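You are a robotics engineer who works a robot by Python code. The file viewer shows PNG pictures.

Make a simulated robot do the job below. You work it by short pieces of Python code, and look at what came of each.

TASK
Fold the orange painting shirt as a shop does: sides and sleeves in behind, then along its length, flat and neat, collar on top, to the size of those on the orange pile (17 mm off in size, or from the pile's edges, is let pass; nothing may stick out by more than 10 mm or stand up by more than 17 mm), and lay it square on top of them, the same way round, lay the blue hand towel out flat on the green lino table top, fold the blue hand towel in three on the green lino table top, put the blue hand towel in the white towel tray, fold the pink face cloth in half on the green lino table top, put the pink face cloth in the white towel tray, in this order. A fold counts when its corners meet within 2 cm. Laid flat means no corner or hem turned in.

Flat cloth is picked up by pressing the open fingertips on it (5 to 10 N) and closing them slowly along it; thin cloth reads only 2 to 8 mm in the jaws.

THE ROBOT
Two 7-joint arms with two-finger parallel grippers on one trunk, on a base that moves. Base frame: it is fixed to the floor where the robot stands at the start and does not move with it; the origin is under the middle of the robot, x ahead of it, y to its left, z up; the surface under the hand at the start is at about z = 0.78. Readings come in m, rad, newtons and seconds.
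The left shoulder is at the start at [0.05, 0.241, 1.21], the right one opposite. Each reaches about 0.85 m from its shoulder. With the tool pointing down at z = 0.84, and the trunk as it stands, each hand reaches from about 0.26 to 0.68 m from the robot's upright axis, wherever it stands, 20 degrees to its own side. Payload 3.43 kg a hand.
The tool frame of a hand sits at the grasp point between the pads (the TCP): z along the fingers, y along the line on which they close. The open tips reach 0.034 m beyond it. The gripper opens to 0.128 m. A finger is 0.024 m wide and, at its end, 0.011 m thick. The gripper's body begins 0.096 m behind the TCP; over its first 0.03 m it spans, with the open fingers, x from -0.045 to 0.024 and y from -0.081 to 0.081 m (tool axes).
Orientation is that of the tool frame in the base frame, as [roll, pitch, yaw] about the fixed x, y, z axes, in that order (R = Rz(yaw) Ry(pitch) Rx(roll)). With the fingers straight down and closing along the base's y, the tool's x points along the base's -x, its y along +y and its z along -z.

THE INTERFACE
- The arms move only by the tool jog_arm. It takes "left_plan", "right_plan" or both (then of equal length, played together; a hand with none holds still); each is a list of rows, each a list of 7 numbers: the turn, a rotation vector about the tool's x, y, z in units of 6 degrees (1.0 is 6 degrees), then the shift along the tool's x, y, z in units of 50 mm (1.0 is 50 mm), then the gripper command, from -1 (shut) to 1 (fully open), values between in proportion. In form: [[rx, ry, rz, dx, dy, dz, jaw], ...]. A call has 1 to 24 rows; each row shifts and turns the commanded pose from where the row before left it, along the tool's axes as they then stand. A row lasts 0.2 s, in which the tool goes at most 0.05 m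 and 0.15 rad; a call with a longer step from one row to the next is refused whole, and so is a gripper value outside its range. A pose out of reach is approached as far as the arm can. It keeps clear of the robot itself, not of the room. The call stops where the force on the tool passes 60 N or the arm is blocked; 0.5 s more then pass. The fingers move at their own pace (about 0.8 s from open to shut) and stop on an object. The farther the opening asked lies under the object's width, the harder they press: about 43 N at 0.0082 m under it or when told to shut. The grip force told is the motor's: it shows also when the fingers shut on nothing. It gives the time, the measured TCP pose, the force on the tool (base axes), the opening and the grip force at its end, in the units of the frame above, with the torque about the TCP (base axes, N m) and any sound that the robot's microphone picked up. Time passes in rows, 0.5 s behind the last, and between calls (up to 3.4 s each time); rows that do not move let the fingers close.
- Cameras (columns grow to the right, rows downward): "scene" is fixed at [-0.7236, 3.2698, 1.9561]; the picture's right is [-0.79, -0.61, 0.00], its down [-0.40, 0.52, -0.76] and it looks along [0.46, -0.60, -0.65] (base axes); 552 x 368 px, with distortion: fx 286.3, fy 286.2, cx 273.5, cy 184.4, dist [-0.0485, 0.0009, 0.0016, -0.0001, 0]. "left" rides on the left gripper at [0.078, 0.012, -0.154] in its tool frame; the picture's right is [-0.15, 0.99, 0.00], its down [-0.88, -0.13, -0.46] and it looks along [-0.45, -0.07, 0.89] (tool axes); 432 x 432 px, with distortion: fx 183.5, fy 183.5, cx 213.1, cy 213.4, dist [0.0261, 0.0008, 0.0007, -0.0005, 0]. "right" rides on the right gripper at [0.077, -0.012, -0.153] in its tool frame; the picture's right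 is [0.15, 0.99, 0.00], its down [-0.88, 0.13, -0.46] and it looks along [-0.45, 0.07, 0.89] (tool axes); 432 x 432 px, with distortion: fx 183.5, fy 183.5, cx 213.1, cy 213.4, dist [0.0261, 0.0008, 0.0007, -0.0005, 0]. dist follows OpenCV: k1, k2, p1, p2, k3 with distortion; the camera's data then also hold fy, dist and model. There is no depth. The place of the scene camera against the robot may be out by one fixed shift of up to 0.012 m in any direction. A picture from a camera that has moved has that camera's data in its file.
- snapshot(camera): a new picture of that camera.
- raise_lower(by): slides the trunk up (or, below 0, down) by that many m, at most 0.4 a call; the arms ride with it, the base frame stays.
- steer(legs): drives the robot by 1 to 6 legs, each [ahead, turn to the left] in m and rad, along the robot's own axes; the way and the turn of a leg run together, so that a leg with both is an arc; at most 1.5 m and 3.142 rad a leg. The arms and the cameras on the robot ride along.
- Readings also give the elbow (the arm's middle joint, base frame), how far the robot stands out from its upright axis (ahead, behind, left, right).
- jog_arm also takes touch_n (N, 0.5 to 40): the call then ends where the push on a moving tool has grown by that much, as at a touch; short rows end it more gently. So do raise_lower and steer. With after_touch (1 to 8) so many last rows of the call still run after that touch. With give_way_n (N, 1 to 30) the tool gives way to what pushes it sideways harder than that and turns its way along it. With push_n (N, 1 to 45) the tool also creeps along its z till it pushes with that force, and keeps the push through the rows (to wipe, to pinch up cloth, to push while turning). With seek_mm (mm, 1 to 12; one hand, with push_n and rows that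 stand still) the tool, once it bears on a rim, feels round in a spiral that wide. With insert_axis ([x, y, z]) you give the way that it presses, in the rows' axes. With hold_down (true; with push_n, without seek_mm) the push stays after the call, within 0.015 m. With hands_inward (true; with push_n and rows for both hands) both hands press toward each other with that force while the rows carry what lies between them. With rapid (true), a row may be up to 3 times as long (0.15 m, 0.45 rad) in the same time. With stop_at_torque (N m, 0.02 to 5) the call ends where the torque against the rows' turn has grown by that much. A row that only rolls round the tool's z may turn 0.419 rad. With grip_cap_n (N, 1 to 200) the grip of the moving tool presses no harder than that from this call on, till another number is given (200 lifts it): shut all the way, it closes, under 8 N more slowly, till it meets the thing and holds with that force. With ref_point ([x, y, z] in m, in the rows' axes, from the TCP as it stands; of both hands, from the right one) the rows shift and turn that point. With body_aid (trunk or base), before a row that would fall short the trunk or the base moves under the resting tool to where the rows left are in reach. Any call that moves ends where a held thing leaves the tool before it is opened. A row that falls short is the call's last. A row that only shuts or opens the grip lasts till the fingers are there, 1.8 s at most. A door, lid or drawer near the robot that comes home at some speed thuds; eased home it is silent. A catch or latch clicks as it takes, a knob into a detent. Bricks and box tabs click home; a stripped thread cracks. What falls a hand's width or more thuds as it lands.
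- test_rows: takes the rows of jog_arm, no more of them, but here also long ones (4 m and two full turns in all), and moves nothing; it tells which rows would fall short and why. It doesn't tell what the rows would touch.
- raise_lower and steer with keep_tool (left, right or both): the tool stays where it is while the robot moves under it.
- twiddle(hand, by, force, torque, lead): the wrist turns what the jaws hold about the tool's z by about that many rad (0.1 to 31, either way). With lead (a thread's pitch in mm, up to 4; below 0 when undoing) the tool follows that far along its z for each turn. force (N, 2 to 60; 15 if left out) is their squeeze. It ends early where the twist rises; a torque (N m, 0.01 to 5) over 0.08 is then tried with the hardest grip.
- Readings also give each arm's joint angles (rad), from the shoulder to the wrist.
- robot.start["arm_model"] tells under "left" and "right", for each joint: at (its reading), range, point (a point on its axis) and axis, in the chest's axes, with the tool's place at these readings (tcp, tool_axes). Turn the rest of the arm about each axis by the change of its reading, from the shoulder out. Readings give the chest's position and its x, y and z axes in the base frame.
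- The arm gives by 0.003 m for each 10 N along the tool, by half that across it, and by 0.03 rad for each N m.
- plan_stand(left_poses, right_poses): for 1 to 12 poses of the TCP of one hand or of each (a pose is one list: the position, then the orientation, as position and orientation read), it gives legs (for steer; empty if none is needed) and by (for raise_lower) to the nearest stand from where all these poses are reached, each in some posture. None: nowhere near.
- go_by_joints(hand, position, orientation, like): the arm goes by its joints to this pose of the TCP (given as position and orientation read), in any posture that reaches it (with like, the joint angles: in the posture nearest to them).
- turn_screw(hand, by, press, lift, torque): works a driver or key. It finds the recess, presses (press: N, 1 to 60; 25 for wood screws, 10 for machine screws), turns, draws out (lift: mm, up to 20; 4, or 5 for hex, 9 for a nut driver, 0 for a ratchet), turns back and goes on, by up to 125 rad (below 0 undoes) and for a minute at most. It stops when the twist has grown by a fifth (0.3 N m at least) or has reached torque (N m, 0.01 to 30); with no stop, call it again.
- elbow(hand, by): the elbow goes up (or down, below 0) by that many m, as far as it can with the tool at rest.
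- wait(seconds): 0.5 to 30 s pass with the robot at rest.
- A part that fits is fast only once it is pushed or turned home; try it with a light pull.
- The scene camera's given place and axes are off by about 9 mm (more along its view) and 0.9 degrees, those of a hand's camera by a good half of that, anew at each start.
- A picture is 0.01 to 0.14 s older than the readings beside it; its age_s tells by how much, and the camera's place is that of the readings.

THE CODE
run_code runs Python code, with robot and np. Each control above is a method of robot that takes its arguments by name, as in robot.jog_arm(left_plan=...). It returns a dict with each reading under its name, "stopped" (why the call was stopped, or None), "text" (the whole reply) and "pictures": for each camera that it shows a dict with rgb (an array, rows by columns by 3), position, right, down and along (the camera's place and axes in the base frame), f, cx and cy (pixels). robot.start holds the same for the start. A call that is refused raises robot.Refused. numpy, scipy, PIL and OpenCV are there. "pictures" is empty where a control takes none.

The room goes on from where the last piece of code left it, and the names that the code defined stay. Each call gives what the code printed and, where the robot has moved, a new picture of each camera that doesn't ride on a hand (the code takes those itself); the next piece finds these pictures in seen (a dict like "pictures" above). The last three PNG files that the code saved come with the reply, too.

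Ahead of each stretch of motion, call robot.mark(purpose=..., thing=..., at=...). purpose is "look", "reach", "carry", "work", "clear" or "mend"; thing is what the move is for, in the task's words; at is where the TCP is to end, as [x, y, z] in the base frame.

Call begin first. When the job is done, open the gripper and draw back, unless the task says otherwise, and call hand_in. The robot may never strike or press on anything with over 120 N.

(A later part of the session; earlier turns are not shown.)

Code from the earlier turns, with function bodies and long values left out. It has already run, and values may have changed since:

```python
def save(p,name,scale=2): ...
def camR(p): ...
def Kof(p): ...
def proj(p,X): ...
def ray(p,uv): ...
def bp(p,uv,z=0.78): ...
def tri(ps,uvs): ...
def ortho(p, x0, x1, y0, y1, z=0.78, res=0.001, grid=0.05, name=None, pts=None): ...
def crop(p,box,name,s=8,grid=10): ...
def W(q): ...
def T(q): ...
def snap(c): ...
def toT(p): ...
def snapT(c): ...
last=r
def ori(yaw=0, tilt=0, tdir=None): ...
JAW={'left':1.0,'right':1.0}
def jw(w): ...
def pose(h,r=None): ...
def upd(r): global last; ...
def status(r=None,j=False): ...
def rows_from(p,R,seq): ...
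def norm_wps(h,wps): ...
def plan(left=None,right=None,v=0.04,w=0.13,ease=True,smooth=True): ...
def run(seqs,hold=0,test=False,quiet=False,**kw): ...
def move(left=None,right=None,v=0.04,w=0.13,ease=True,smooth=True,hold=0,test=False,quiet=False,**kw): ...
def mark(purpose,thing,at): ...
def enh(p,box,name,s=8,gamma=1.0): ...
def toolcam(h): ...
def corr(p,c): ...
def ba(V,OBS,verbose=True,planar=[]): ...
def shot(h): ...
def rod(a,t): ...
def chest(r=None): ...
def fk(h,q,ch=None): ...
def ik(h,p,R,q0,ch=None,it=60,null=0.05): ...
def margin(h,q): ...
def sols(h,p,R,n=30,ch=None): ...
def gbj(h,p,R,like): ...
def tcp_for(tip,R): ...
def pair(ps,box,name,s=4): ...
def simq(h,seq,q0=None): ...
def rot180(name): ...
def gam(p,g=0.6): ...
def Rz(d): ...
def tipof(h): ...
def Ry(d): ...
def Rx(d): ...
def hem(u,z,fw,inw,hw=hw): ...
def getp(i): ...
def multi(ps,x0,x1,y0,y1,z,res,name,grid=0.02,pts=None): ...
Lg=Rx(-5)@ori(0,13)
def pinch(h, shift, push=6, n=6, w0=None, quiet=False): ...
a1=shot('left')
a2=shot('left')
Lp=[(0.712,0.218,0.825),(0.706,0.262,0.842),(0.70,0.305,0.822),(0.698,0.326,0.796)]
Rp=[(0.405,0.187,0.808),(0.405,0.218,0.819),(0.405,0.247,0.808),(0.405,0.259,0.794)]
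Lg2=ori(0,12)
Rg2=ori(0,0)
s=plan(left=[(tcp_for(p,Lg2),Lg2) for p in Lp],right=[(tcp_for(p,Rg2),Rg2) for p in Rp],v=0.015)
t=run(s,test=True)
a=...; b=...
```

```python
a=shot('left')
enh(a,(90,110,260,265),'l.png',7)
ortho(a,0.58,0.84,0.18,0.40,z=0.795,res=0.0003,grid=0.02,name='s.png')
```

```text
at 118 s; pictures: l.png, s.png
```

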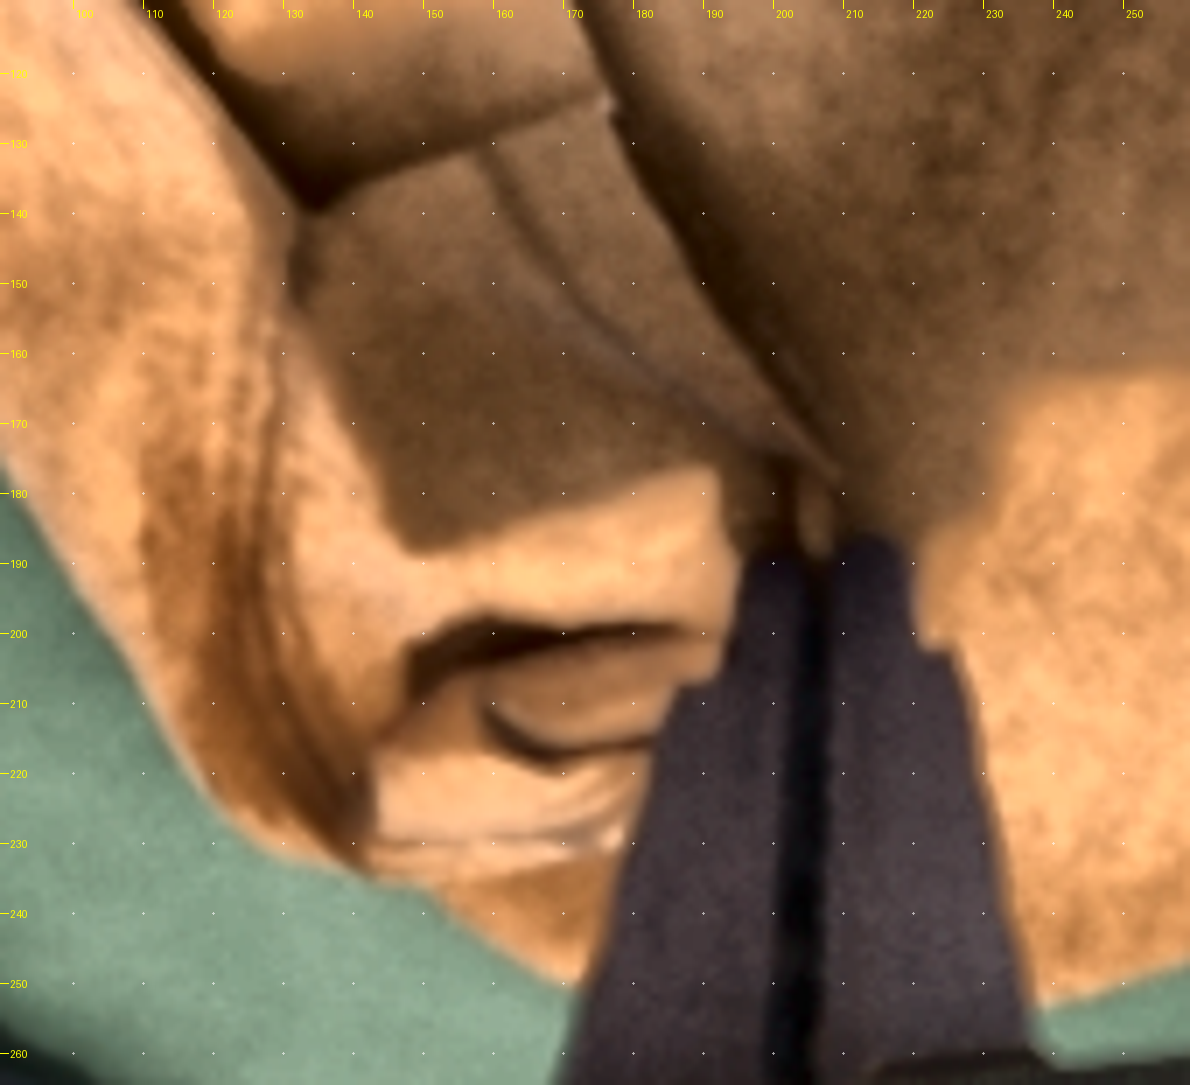

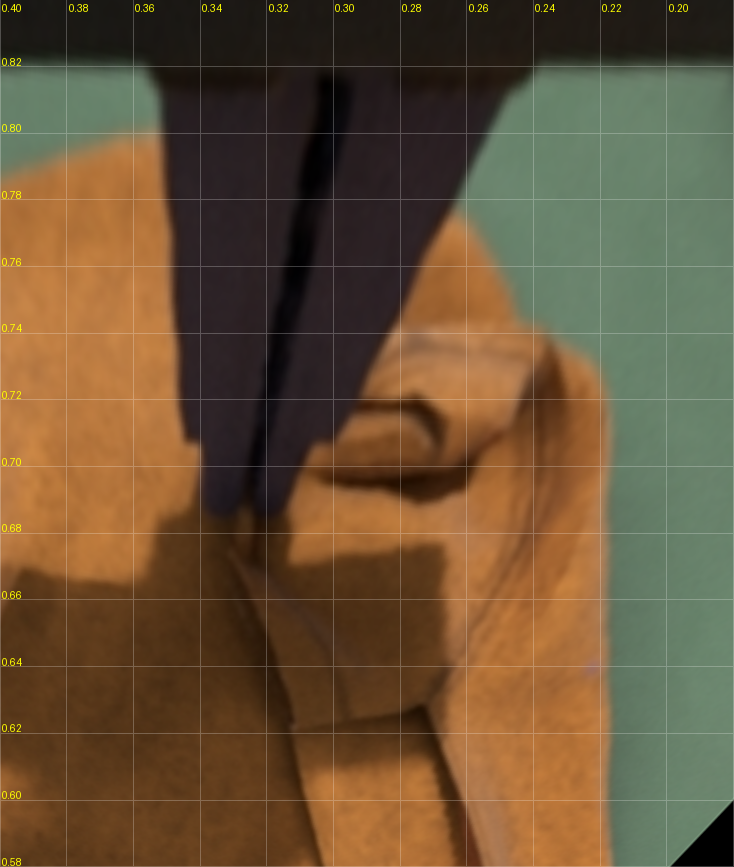

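```python
Lp=[(0.702,0.30,0.815),(0.708,0.26,0.822),(0.716,0.225,0.812),(0.719,0.207,0.795)]
Lg3=Rx(-8)@ori(0,16)
s=plan(left=[(tcp_for(p,Lg3),Lg3) for p in Lp],v=0.018)
t=run(s,test=True)
if 'short' not in t['text']:
    mark('mend','orange painting shirt',tcp_for(Lp[-1],Lg3))
    run(s)
    a=shot('left')
    save(a,'l.png')
    ortho(a,0.55,0.85,0.10,0.40,z=0.79,res=0.0003,grid=0.02,name='s.png')
```

```text
TEST 9 every row is in reach
left p [0.7086 0.2118 0.8283] z [ 0.28 -0.13 -0.95] y [ 0.    0.99 -0.14] F [-1.2  1.9  0.7] w 0.0029 f 43.2 
right p [0.4054 0.2587 0.8251] z [ 0.    0.01 -1.  ] y [0.   1.   0.01] F [-0.1 -1.8 -0.5] w 0.0029 f 41.5 
t 120.3 stopped None chest [0.105 0.276 1.209]
  | left joints allow a turn about the tool's z of: [3.84, -2.094]
at 120 s; pictures: scene, l.png, s.png
```

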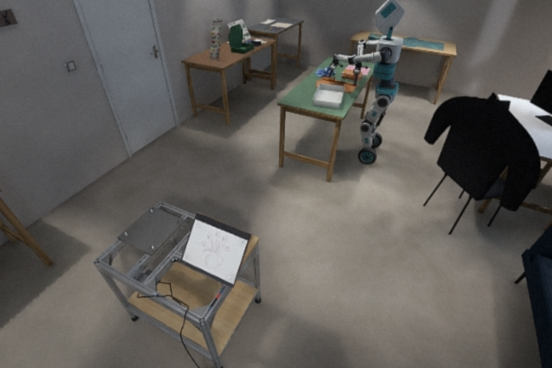

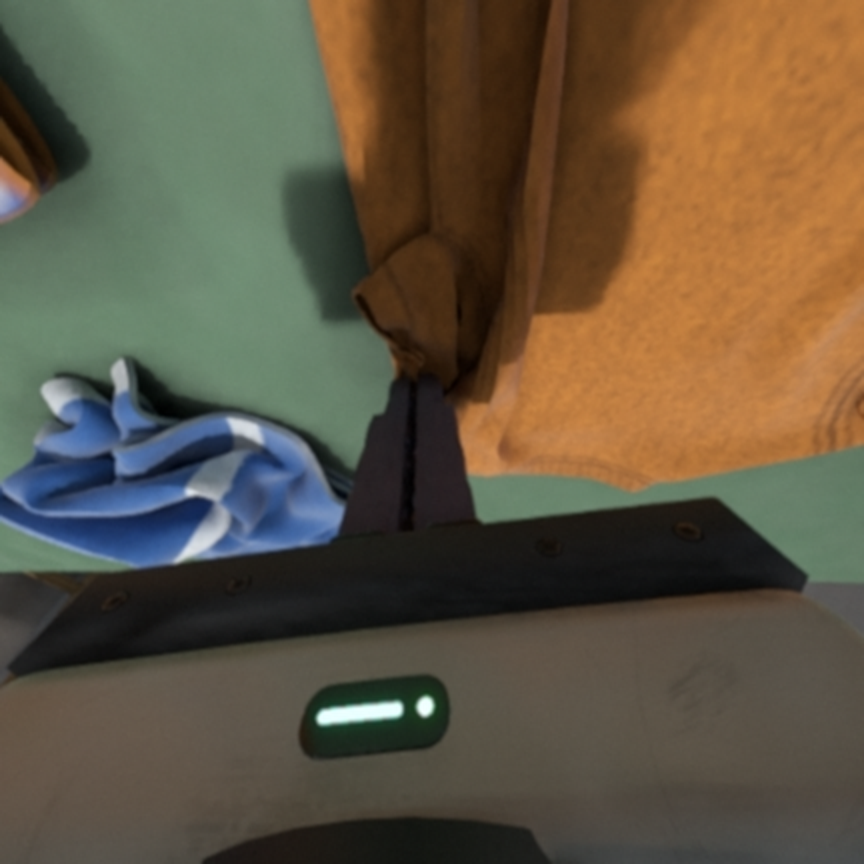

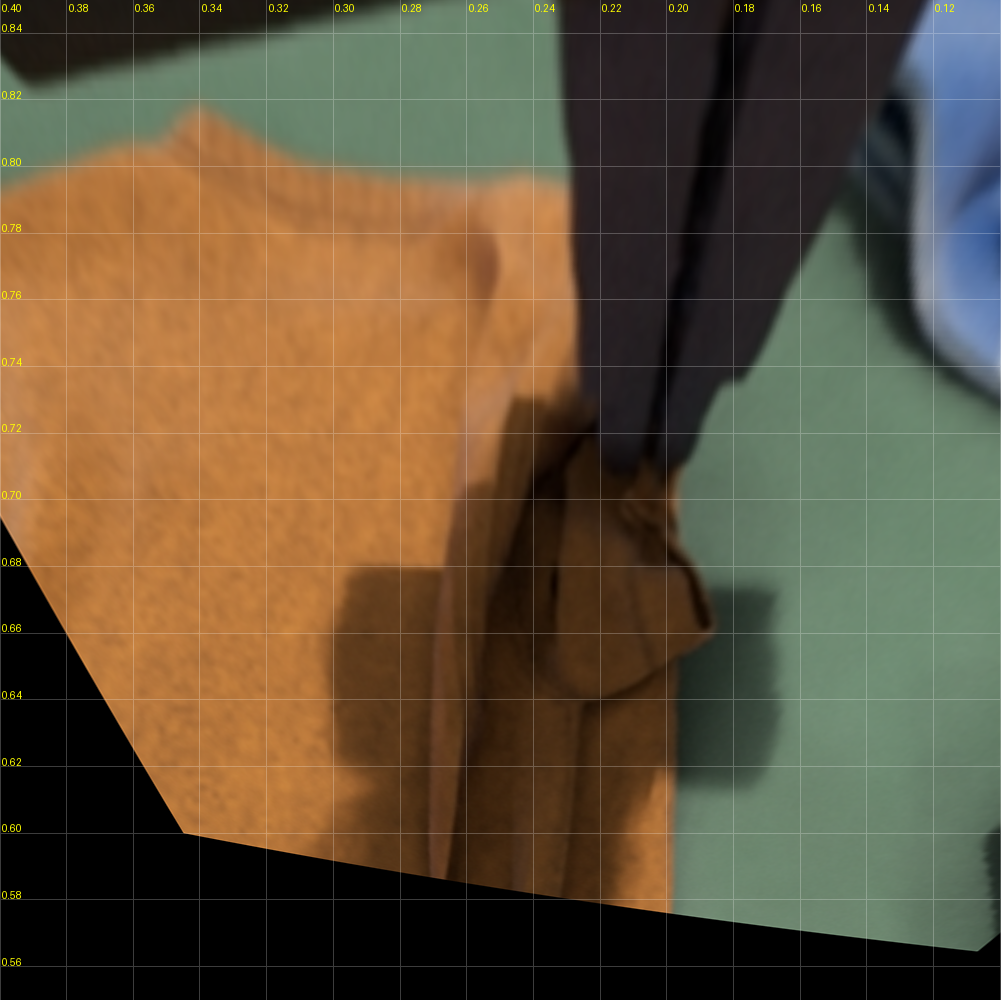

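```python
status(j=True)
a=shot('left'); enh(gam(a,0.6),(150,60,300,250),'l.png',6)
for tip,Rr in [([0.715,0.17,0.83],Rx(-15)@ori(0,16)),([0.70,0.12,0.82],Rx(-25)@ori(0,18)),([0.69,0.10,0.80],Rx(-30)@ori(0,18))]:
    s=plan(left=[(tcp_for(tip,Rr),Rr)],v=0.02); print(simq('left',s['left'])); run(s,test=True)
```

```text
left p [0.7086 0.2118 0.8283] z [ 0.28 -0.13 -0.95] y [ 0.    0.99 -0.14] F [-1.2  1.9  0.7] w 0.0029 f 43.2 ('q', [1.241, -0.161, -1.524, 0.709, 1.141, -1.103, 0.929], 'elb', array([0.44, 0.45, 1.11]))
right p [0.4054 0.2587 0.8251] z [ 0.    0.01 -1.  ] y [0.   1.   0.01] F [-0.1 -1.8 -0.5] w 0.0029 f 41.5 ('q', [1.382, 0.283, -1.906, 2.004, 1.232, -1.3, 1.82], 'elb', array([ 0.46, -0.03,  1.15]))
t 120.3 stopped None chest [0.105 0.276 1.209]
  | left joints allow a turn about the tool's z of: [3.84, -2.094]
(array([ 1.26, -0.15, -1.45,  0.77,  1.17, -1.09,  0.95]), np.float64(0.0), np.float64(0.24), array([0.44, 0.46, 1.12]))
TEST 4 every row is in reach
(array([ 1.18, -0.14, -1.43,  0.85,  1.12, -0.93,  1.05]), np.float64(0.0), np.float64(0.25), array([0.43, 0.46, 1.09]))
TEST 6 every row is in reach
(array([ 1.11, -0.14, -1.42,  0.84,  1.11, -0.82,  1.04]), np.float64(0.0), np.float64(0.25), array([0.42, 0.46, 1.08]))
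TEST 7 every row is in reach
at 120 s; pictures: scene, l.png
```

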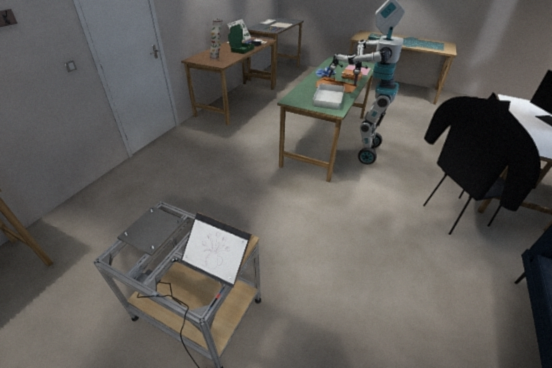

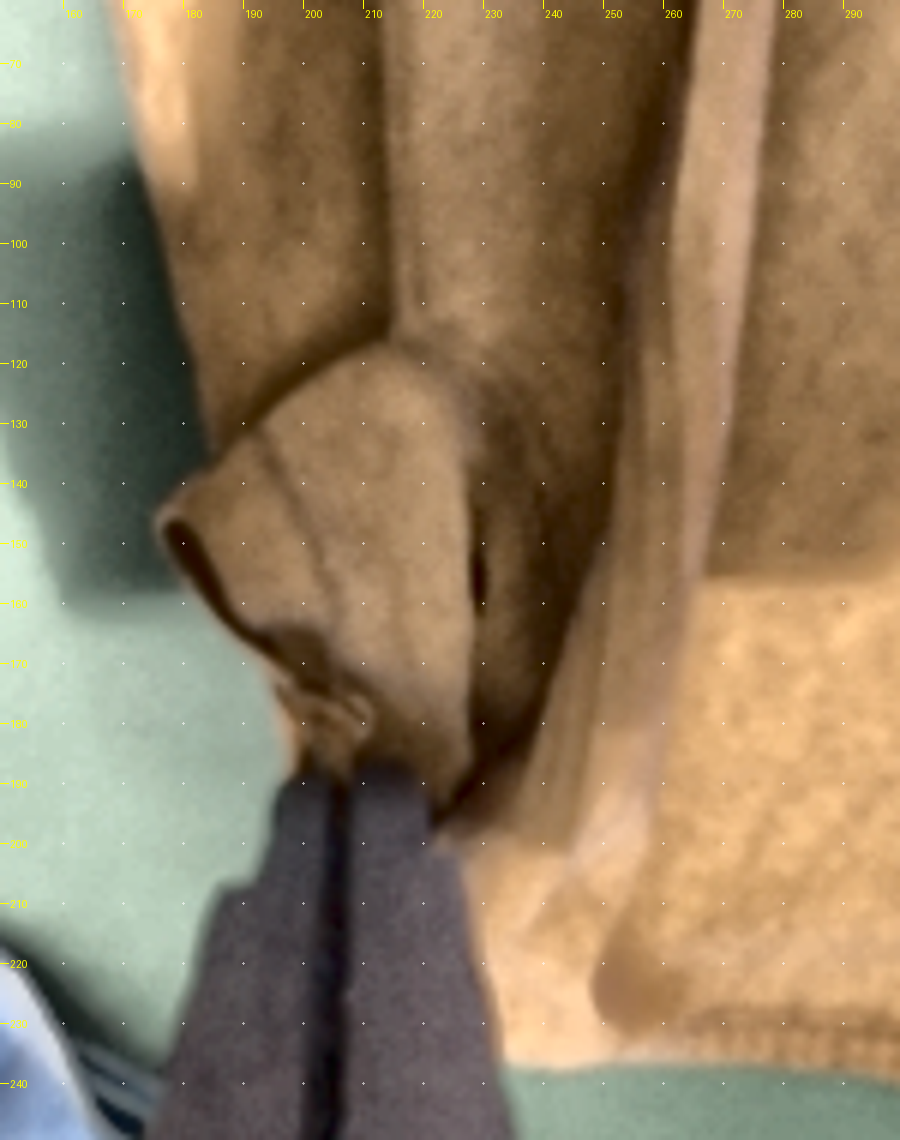

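```python
Lg4=Rx(-16)@ori(0,17)
mark('mend','orange painting shirt',tcp_for([0.71,0.168,0.815],Lg4))
move(left=[(tcp_for([0.71,0.168,0.815],Lg4),Lg4)],v=0.015)
a=shot('left')
enh(gam(a,0.6),(130,30,340,260),'l.png',4)
ortho(a,0.55,0.85,0.10,0.40,z=0.79,res=0.0003,grid=0.02,name='s.png')
```

```text
left p [0.7005 0.177  0.8454] z [ 0.29 -0.27 -0.92] y [-0.    0.96 -0.28] F [-3.2  1.6 -1.1] w 0.0029 f 42.8 
right p [0.4056 0.2587 0.8249] z [ 0.    0.01 -1.  ] y [0.   1.   0.01] F [ 0.4 -1.7 -0.5] w 0.0029 f 41.6 
t 121.6 stopped None chest [0.105 0.276 1.21 ]
  | left joints allow a turn about the tool's z of: [4.014, -2.094]
at 122 s; pictures: scene, l.png, s.png
```

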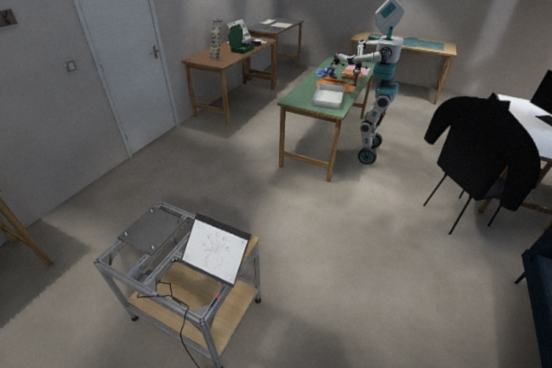

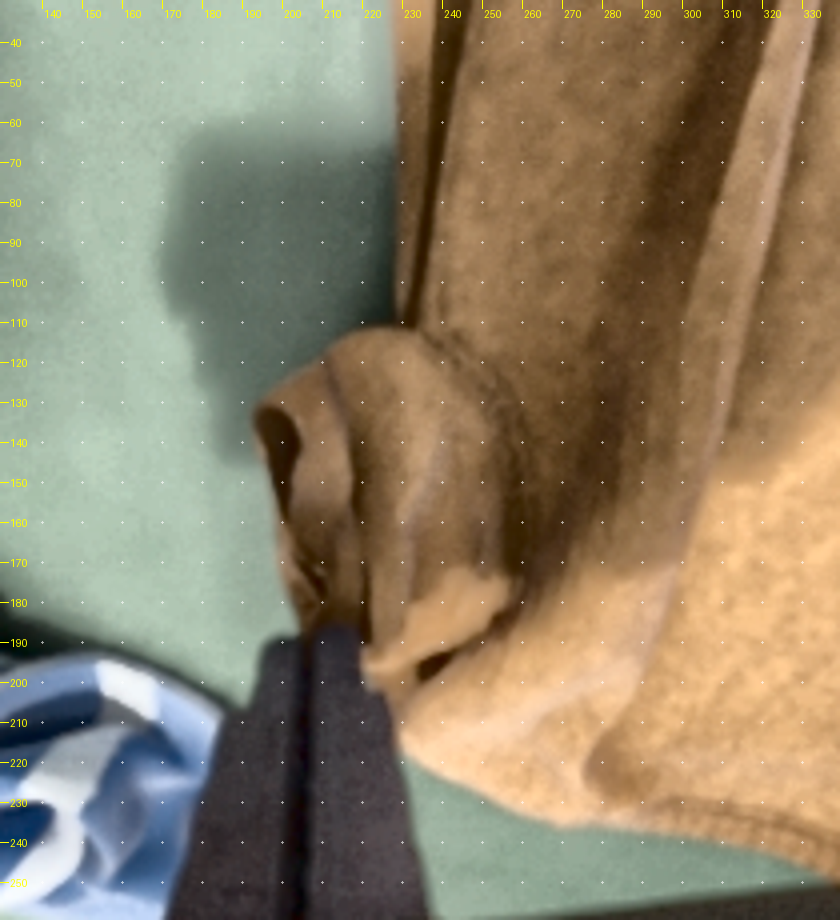

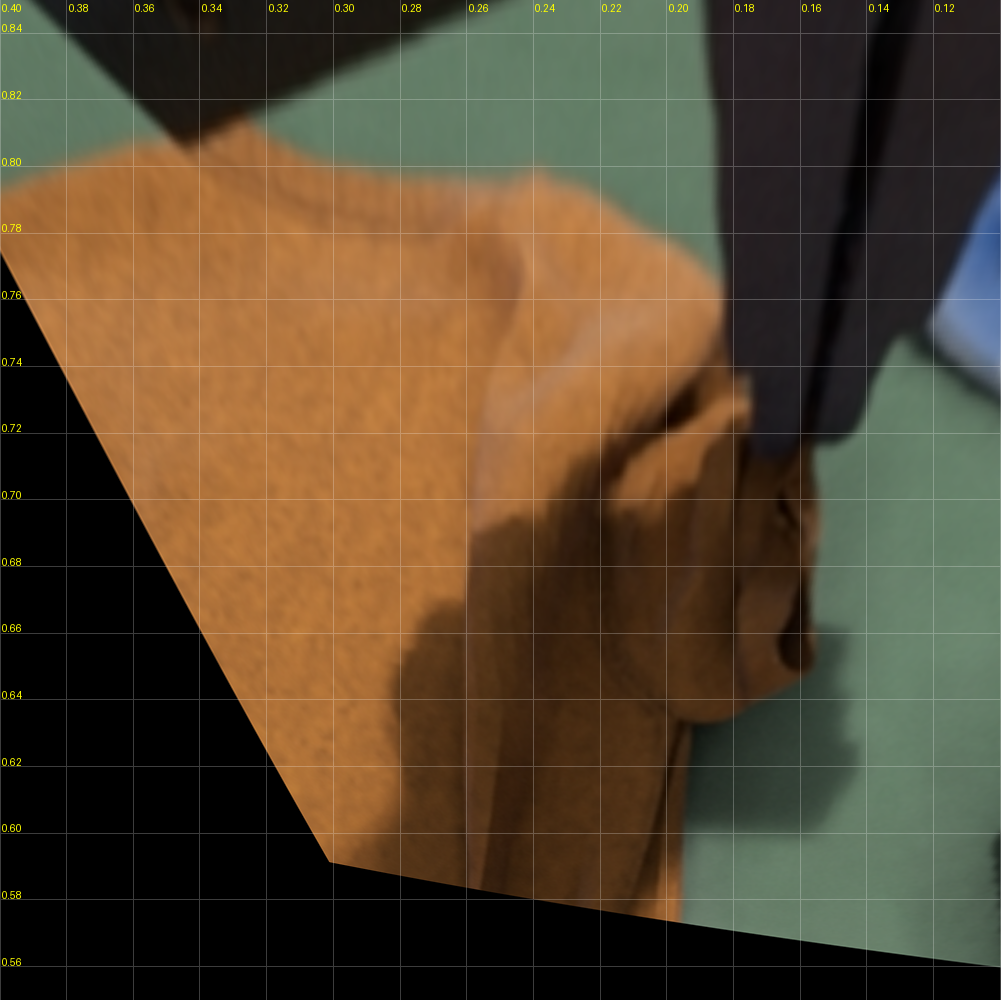

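```python
mark('mend','orange painting shirt',[0.66,0.19,0.95])
move(left=[(tcp_for([0.712,0.172,0.803],Lg4),Lg4)],v=0.015,quiet=True)
move(left=[(None,None,jw(0.03))],quiet=True)
Lh2=Rx(-12)@ori(0,10)
move(left=[(tcp_for([0.70,0.18,0.84],Lg4),Lg4),(tcp_for([0.66,0.17,0.90],Lh2),Lh2,jw(0.09))],v=0.025)
a=shot('left')
save(gam(a,0.7),'l.png')
ortho(gam(a,0.7),0.45,0.85,0.08,0.48,z=0.79,res=0.0004,grid=0.02,name='s.png')
```

```text
left p [0.6537 0.178  0.933 ] z [ 0.18 -0.21 -0.96] y [ 0.    0.98 -0.21] F [-0.4 -0.1  0.1] w 0.0901 f 0.0 
right p [0.4055 0.2588 0.8249] z [ 0.    0.01 -1.  ] y [0.   1.   0.01] F [ 0.8 -1.6  0. ] w 0.0029 f 41.5 
t 125.1 stopped None chest [0.105 0.276 1.21 ]
  | left joints allow a turn about the tool's z of: [4.014, -1.92]
at 125 s; pictures: scene, l.png, s.png
```

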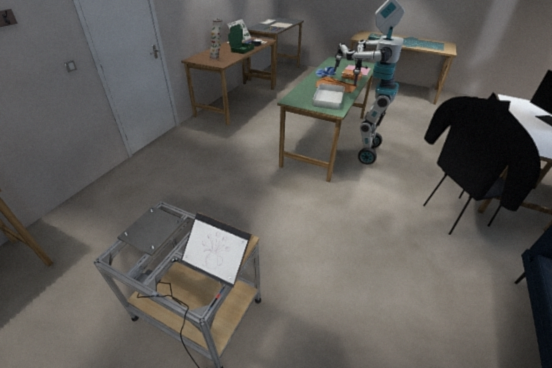

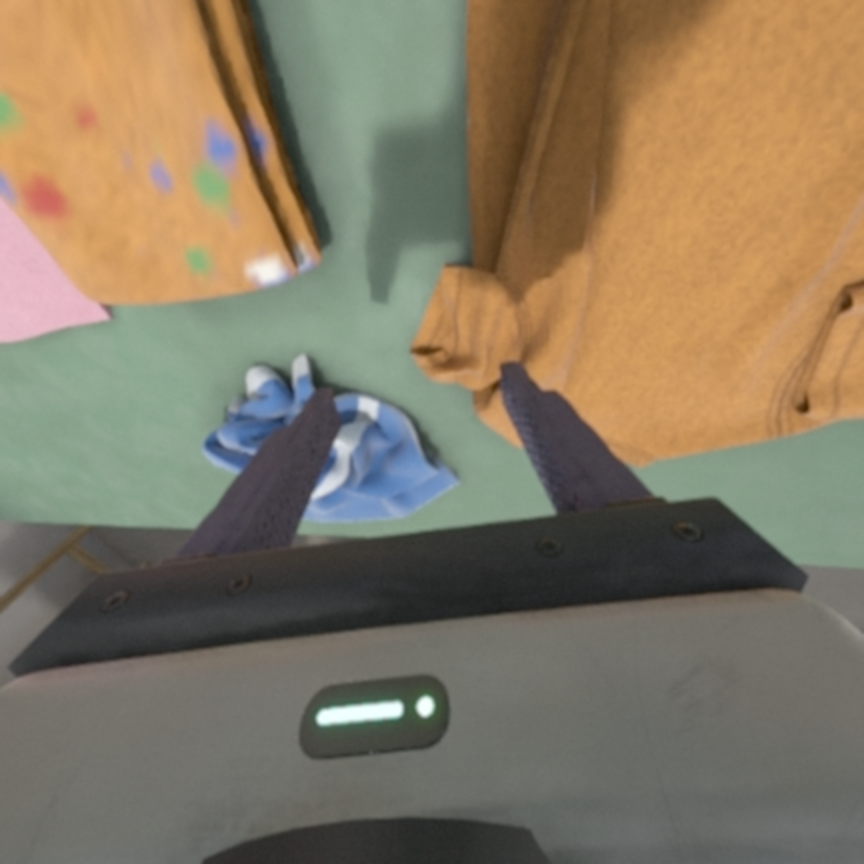

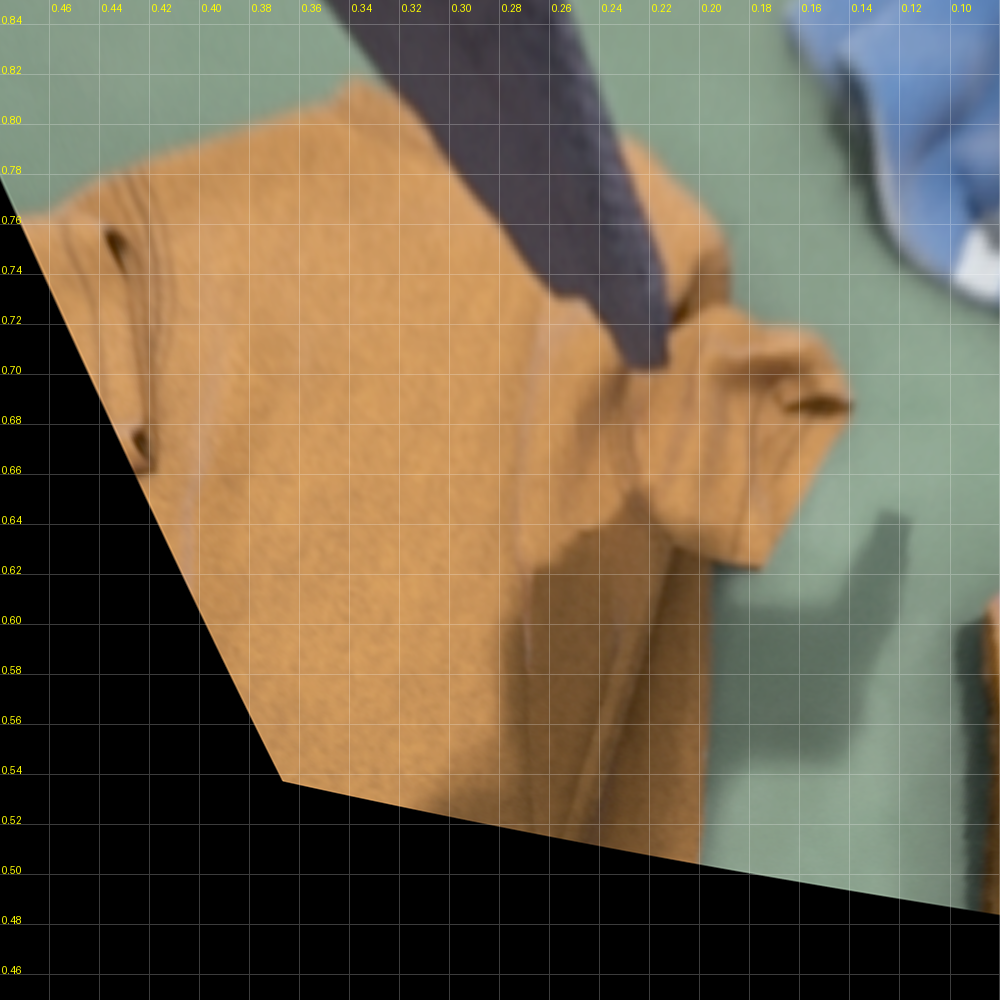

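```python
a_prev=a
Ls=ori(-30,24)
for tip in [[0.68,0.154,0.815],[0.68,0.154,0.786]]:
    s=plan(left=[(tcp_for(tip,Ls),Ls,jw(0.04))],v=0.02); print(simq('left',s['left'])); t=run(s,test=True)
Lo=ori(-30,33,-45)
s=plan(left=[(tcp_for([0.695,0.095,0.81],Lo),Lo,jw(0.04))],v=0.02); print(simq('left',s['left'])); run(s,test=True)
if 'short' not in t['text']:
    mark('mend','orange painting shirt',tcp_for([0.68,0.154,0.786],Ls))
    move(left=[(tcp_for([0.675,0.154,0.825],Ls),Ls,jw(0.04))],v=0.025)
    a=shot('left')
    multi([gam(a_prev,0.7),gam(a,0.7)],0.58,0.78,0.08,0.26,0.79,0.0003,'s.png')
```

```text
(array([ 1.26, -0.12, -1.62,  1.  ,  1.05, -1.07,  0.7 ]), np.float64(0.0), np.float64(0.28), array([0.44, 0.47, 1.12]))
TEST 6 every row is in reach
(array([ 1.21, -0.14, -1.62,  0.93,  1.01, -1.02,  0.67]), np.float64(0.0), np.float64(0.26), array([0.43, 0.46, 1.1 ]))
TEST 7 every row is in reach
(array([ 1.18, -0.19, -1.56,  0.85,  1.03, -0.84,  0.62]), np.float64(0.0), np.float64(0.21), array([0.43, 0.45, 1.1 ]))
TEST 8 every row is in reach
left p [0.6629 0.1604 0.8554] z [ 0.34 -0.21 -0.92] y [ 0.5   0.87 -0.01] F [-1.5  2.3 -0.4] w 0.0403 f 0.0 
right p [0.4055 0.2588 0.8249] z [ 0.    0.01 -1.  ] y [0.   1.   0.01] F [ 0.5 -2.5  1.1] w 0.0029 f 41.7 
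t 126.8 stopped None chest [0.105 0.276 1.21 ]
  | left joints allow a turn about the tool's z of: [3.665, -2.618]
at 127 s; pictures: scene, s.png
```

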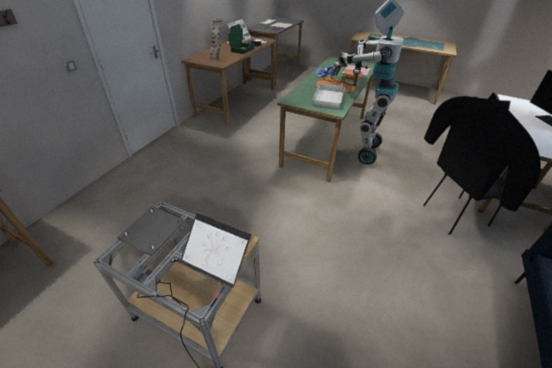

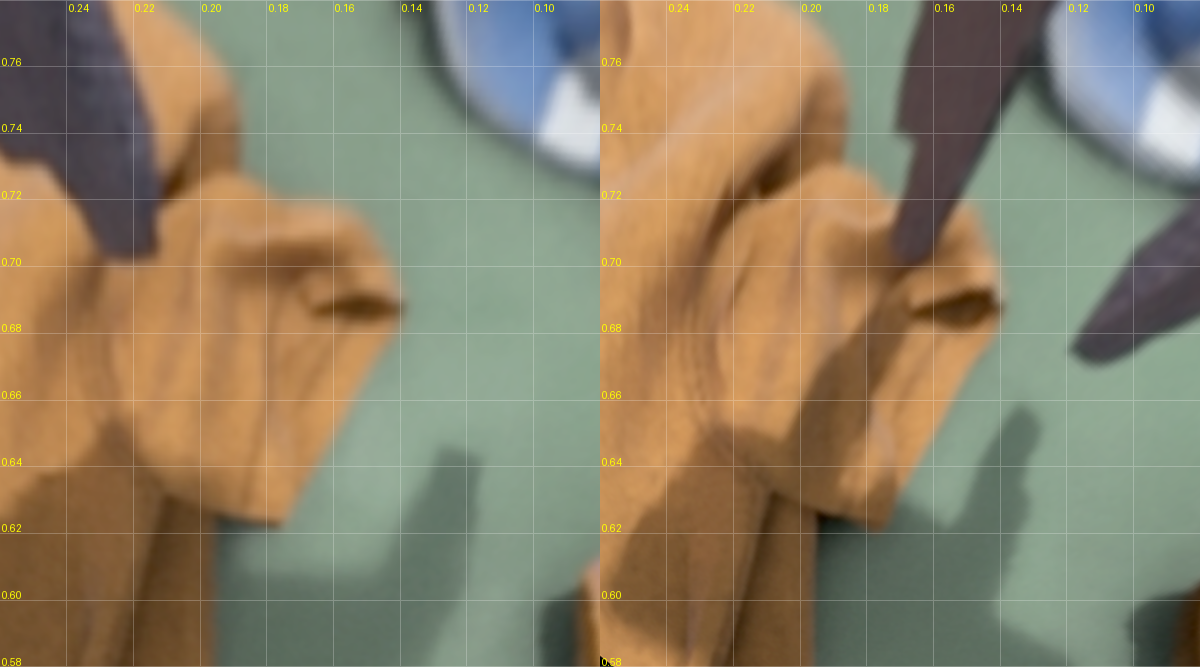

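```python
def down(h,tip,R,jaw=None,z0=0.797,z1=0.772,quiet=True):
    move(**{h:[(tcp_for([tip[0],tip[1],z0],R),R,jaw)]},v=0.025,quiet=True)
    r=move(**{h:[(tcp_for([tip[0],tip[1],z1],R),R)]},v=0.003,ease=False,touch_n=5,quiet=quiet)
    print(h,'touch at',tipof(h).round(4),r['stopped'] is not None)
    return r
down('left',[0.676,0.153],Ls,z0=0.80)
a1=shot('left')
pinch('left',0.011*Ls[:,1],push=5)
a2=shot('left'); pair([gam(a1,0.6),gam(a2,0.6)],(150,120,290,250),'l.png',5)
print(tipof('left'))
```

```text
left touch at [0.6764 0.1533 0.787 ] True
left p [0.6701 0.1671 0.8178] z [ 0.36 -0.21 -0.91] y [0.5  0.87 0.  ] F [-0.4 -3.2  5. ] w 0.0026 f 37.6 
right p [0.4051 0.2588 0.8253] z [ 0.    0.01 -1.  ] y [0.   1.   0.01] F [ 1.3 -1.7 -1.1] w 0.0029 f 41.3 
t 131.7 stopped None chest [0.104 0.276 1.21 ]
  | left joints allow a turn about the tool's z of: [3.665, -2.618]
[0.68227113 0.16008827 0.78683876]
at 132 s; pictures: scene, l.png
```

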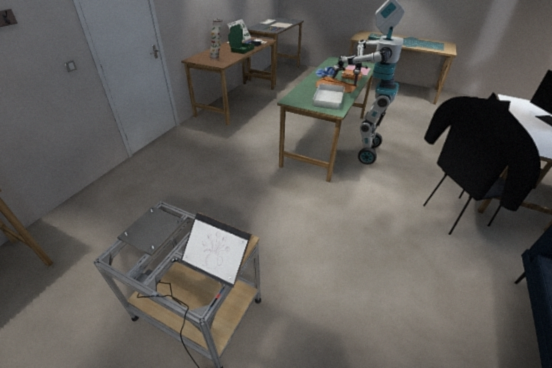

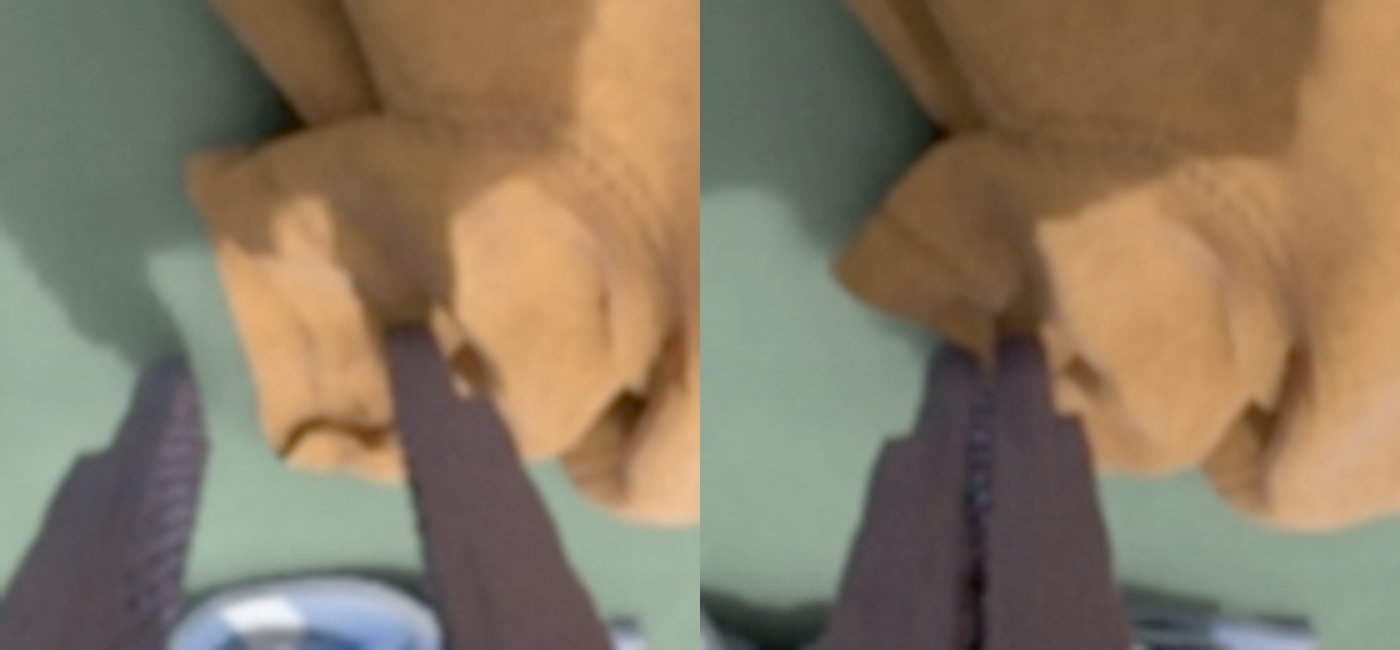

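```python
Lo=ori(-30,31,-42)
Rg2=ori(0,0)
Lp=[((0.683,0.145,0.803),Ls),((0.683,0.12,0.806),Lo),((0.682,0.097,0.80),Lo)]
Rp=[(0.405,0.235,0.814),(0.405,0.195,0.812),(0.405,0.170,0.792)]
s=plan(left=[(tcp_for(p,R),R) for p,R in Lp],right=[(tcp_for(p,Rg2),Rg2) for p in Rp],v=0.014)
t=run(s,test=True)
if 'short' not in t['text']:
    mark('mend','orange painting shirt',tcp_for(Lp[-1][0],Lo))
    run(s)
    a=shot('left');b=shot('right')
    save(gam(a,0.7),'l.png')
    multi([gam(a,0.7),b],0.35,0.85,0.05,0.50,0.787,0.0006,'s.png')
```

```text
TEST 9 every row is in reach
left p [0.6694 0.1105 0.8259] z [ 0.38 -0.34 -0.86] y [ 0.52  0.85 -0.11] F [-0.5 -0.2  0. ] w 0.0026 f 38.1 
right p [0.4059 0.1698 0.826 ] z [-0. -0. -1.] y [ 0.  1. -0.] F [ 1.7 -1.4 -1.5] w 0.0029 f 41.7 
t 134.0 stopped None chest [0.105 0.276 1.21 ]
  | left joints allow a turn about the tool's z of: [3.665, -2.443] | right joints allow a turn about the tool's z of: [1.396, -4.887]
at 134 s; pictures: scene, l.png, s.png
```

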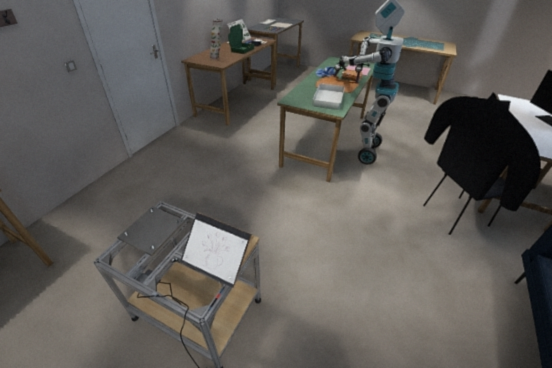

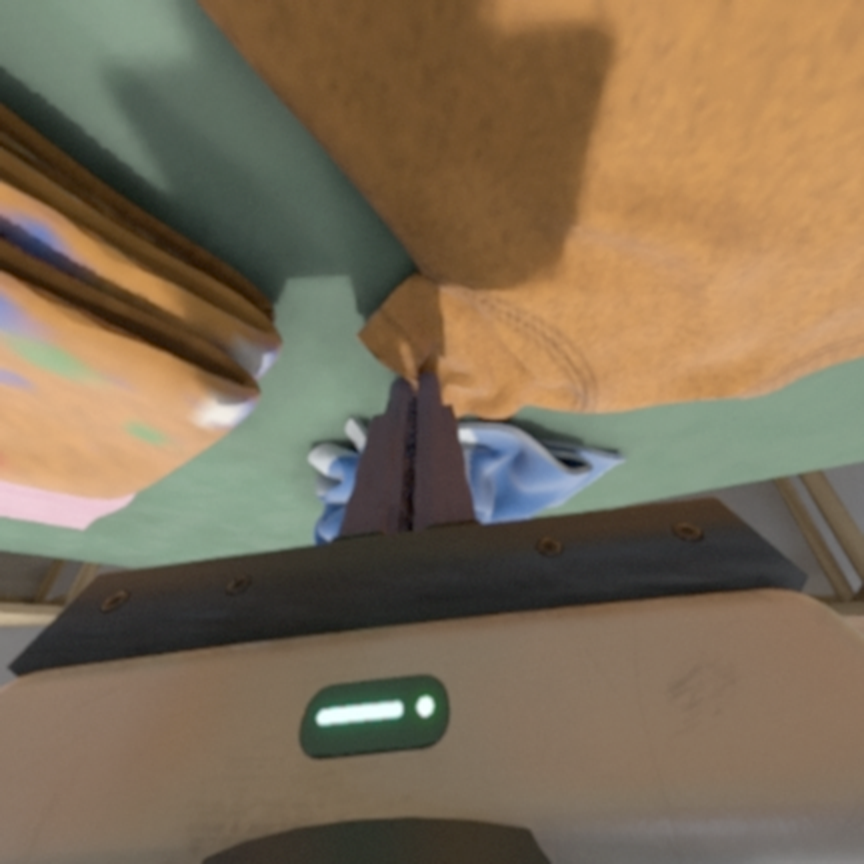

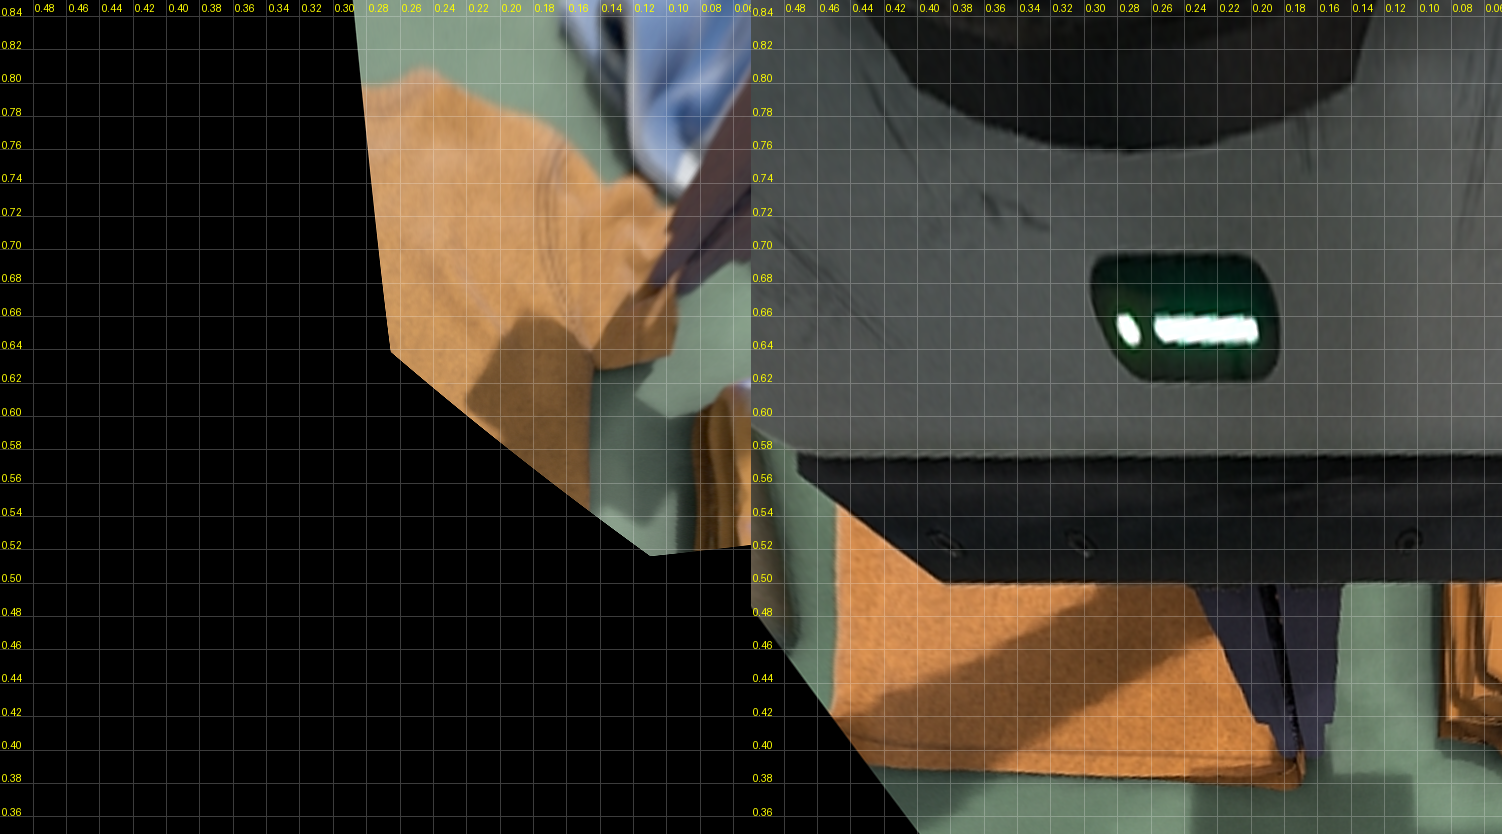

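```python
Lp=[((0.682,0.118,0.835),ori(-22,26,-35)),((0.682,0.158,0.872),ori(-12,21,-25)),((0.682,0.208,0.886),ori(0,17,-15)),((0.682,0.258,0.875),ori(10,13,-5)),((0.682,0.297,0.840),ori(20,10,5)),((0.682,0.317,0.797),ori(26,8,15))]
Rp=[(0.405,0.177,0.805),(0.405,0.194,0.819),(0.405,0.215,0.825),(0.405,0.236,0.820),(0.405,0.252,0.808),(0.405,0.259,0.794)]
s=plan(left=[(tcp_for(p,R),R) for p,R in Lp],right=[(tcp_for(p,Rg2),Rg2) for p in Rp],v=0.022)
t=run(s,test=True)
if 'short' not in t['text']:
    mark('work','orange painting shirt',tcp_for(*Lp[-1]))
    run(s)
    a=shot('left');b=shot('right')
    save(gam(a,0.7),'l.png')
    multi([gam(a,0.7),b],0.35,0.85,0.12,0.52,0.79,0.0006,'s.png')
```

```text
TEST 15 every row is in reach
left p [0.6778 0.3167 0.8304] z [ 0.14  0.04 -0.99] y [-0.44  0.9  -0.03] F [ 1.4  0.4 -1.8] w 0.0025 f 37.8 
right p [0.4047 0.2588 0.8279] z [ 0.01  0.   -1.  ] y [0. 1. 0.] F [ 1.2 -0.4 -0.5] w 0.0029 f 41.6 
t 137.6 stopped None chest [0.105 0.276 1.21 ]
  | left joints allow a turn about the tool's z of: [4.363, -1.745] | right joints allow a turn about the tool's z of: [1.571, -4.887]
at 138 s; pictures: scene, l.png, s.png
```

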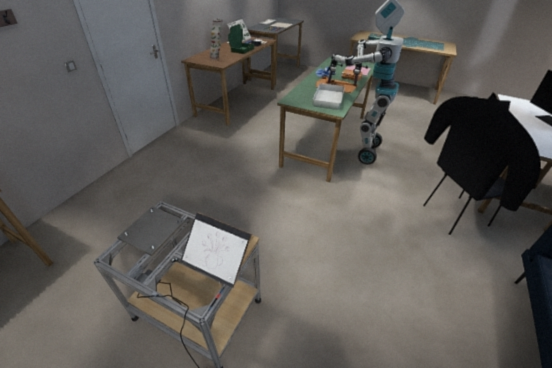

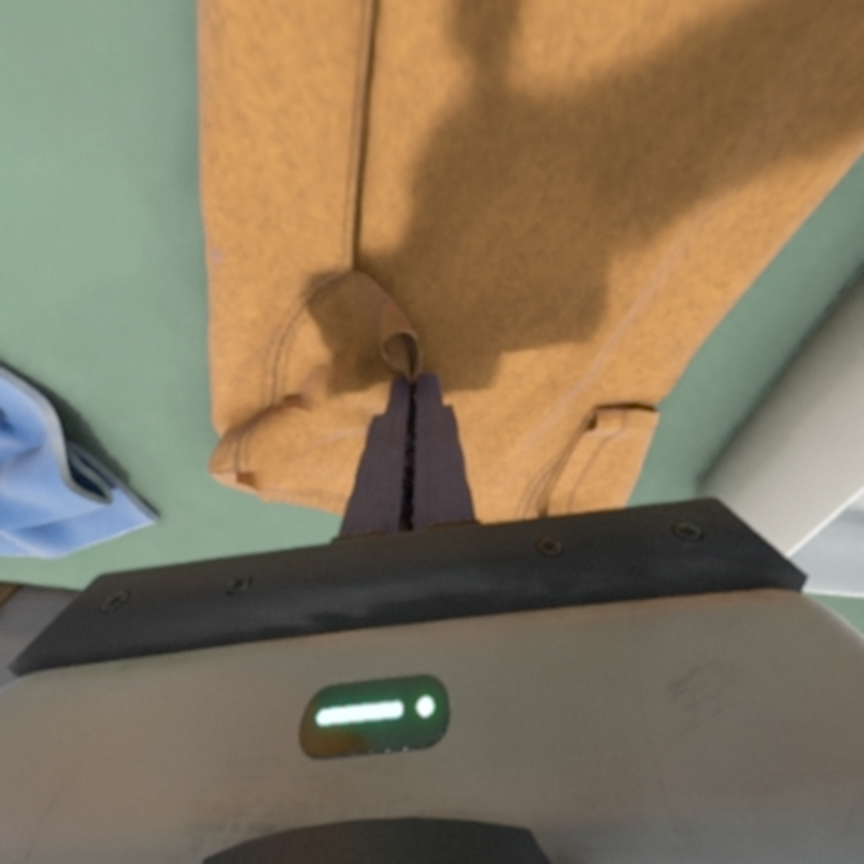

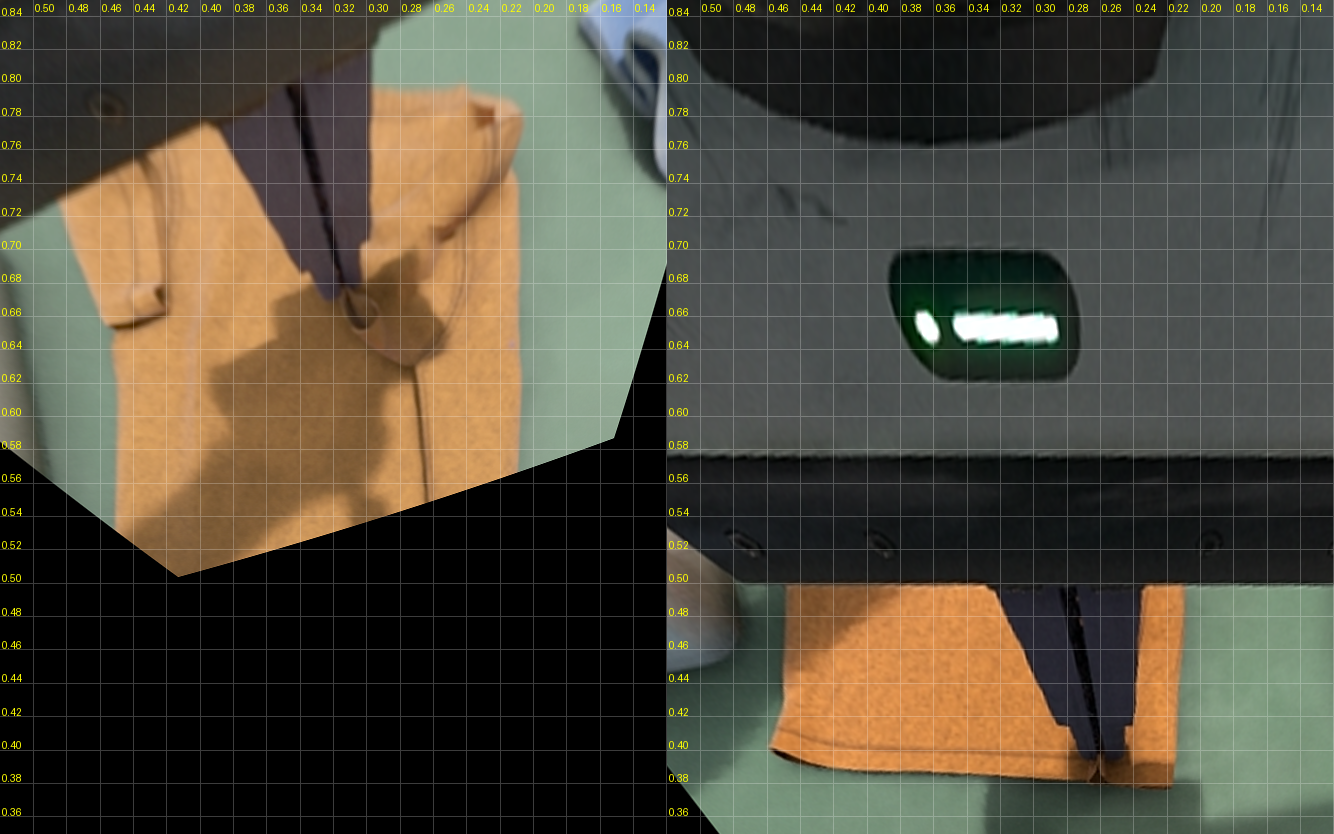

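```python
a=shot('left'); aF=a
enh(gam(a,0.7),(90,120,230,265),'l.png',7)
```

```text
at 138 s; pictures: l.png
```

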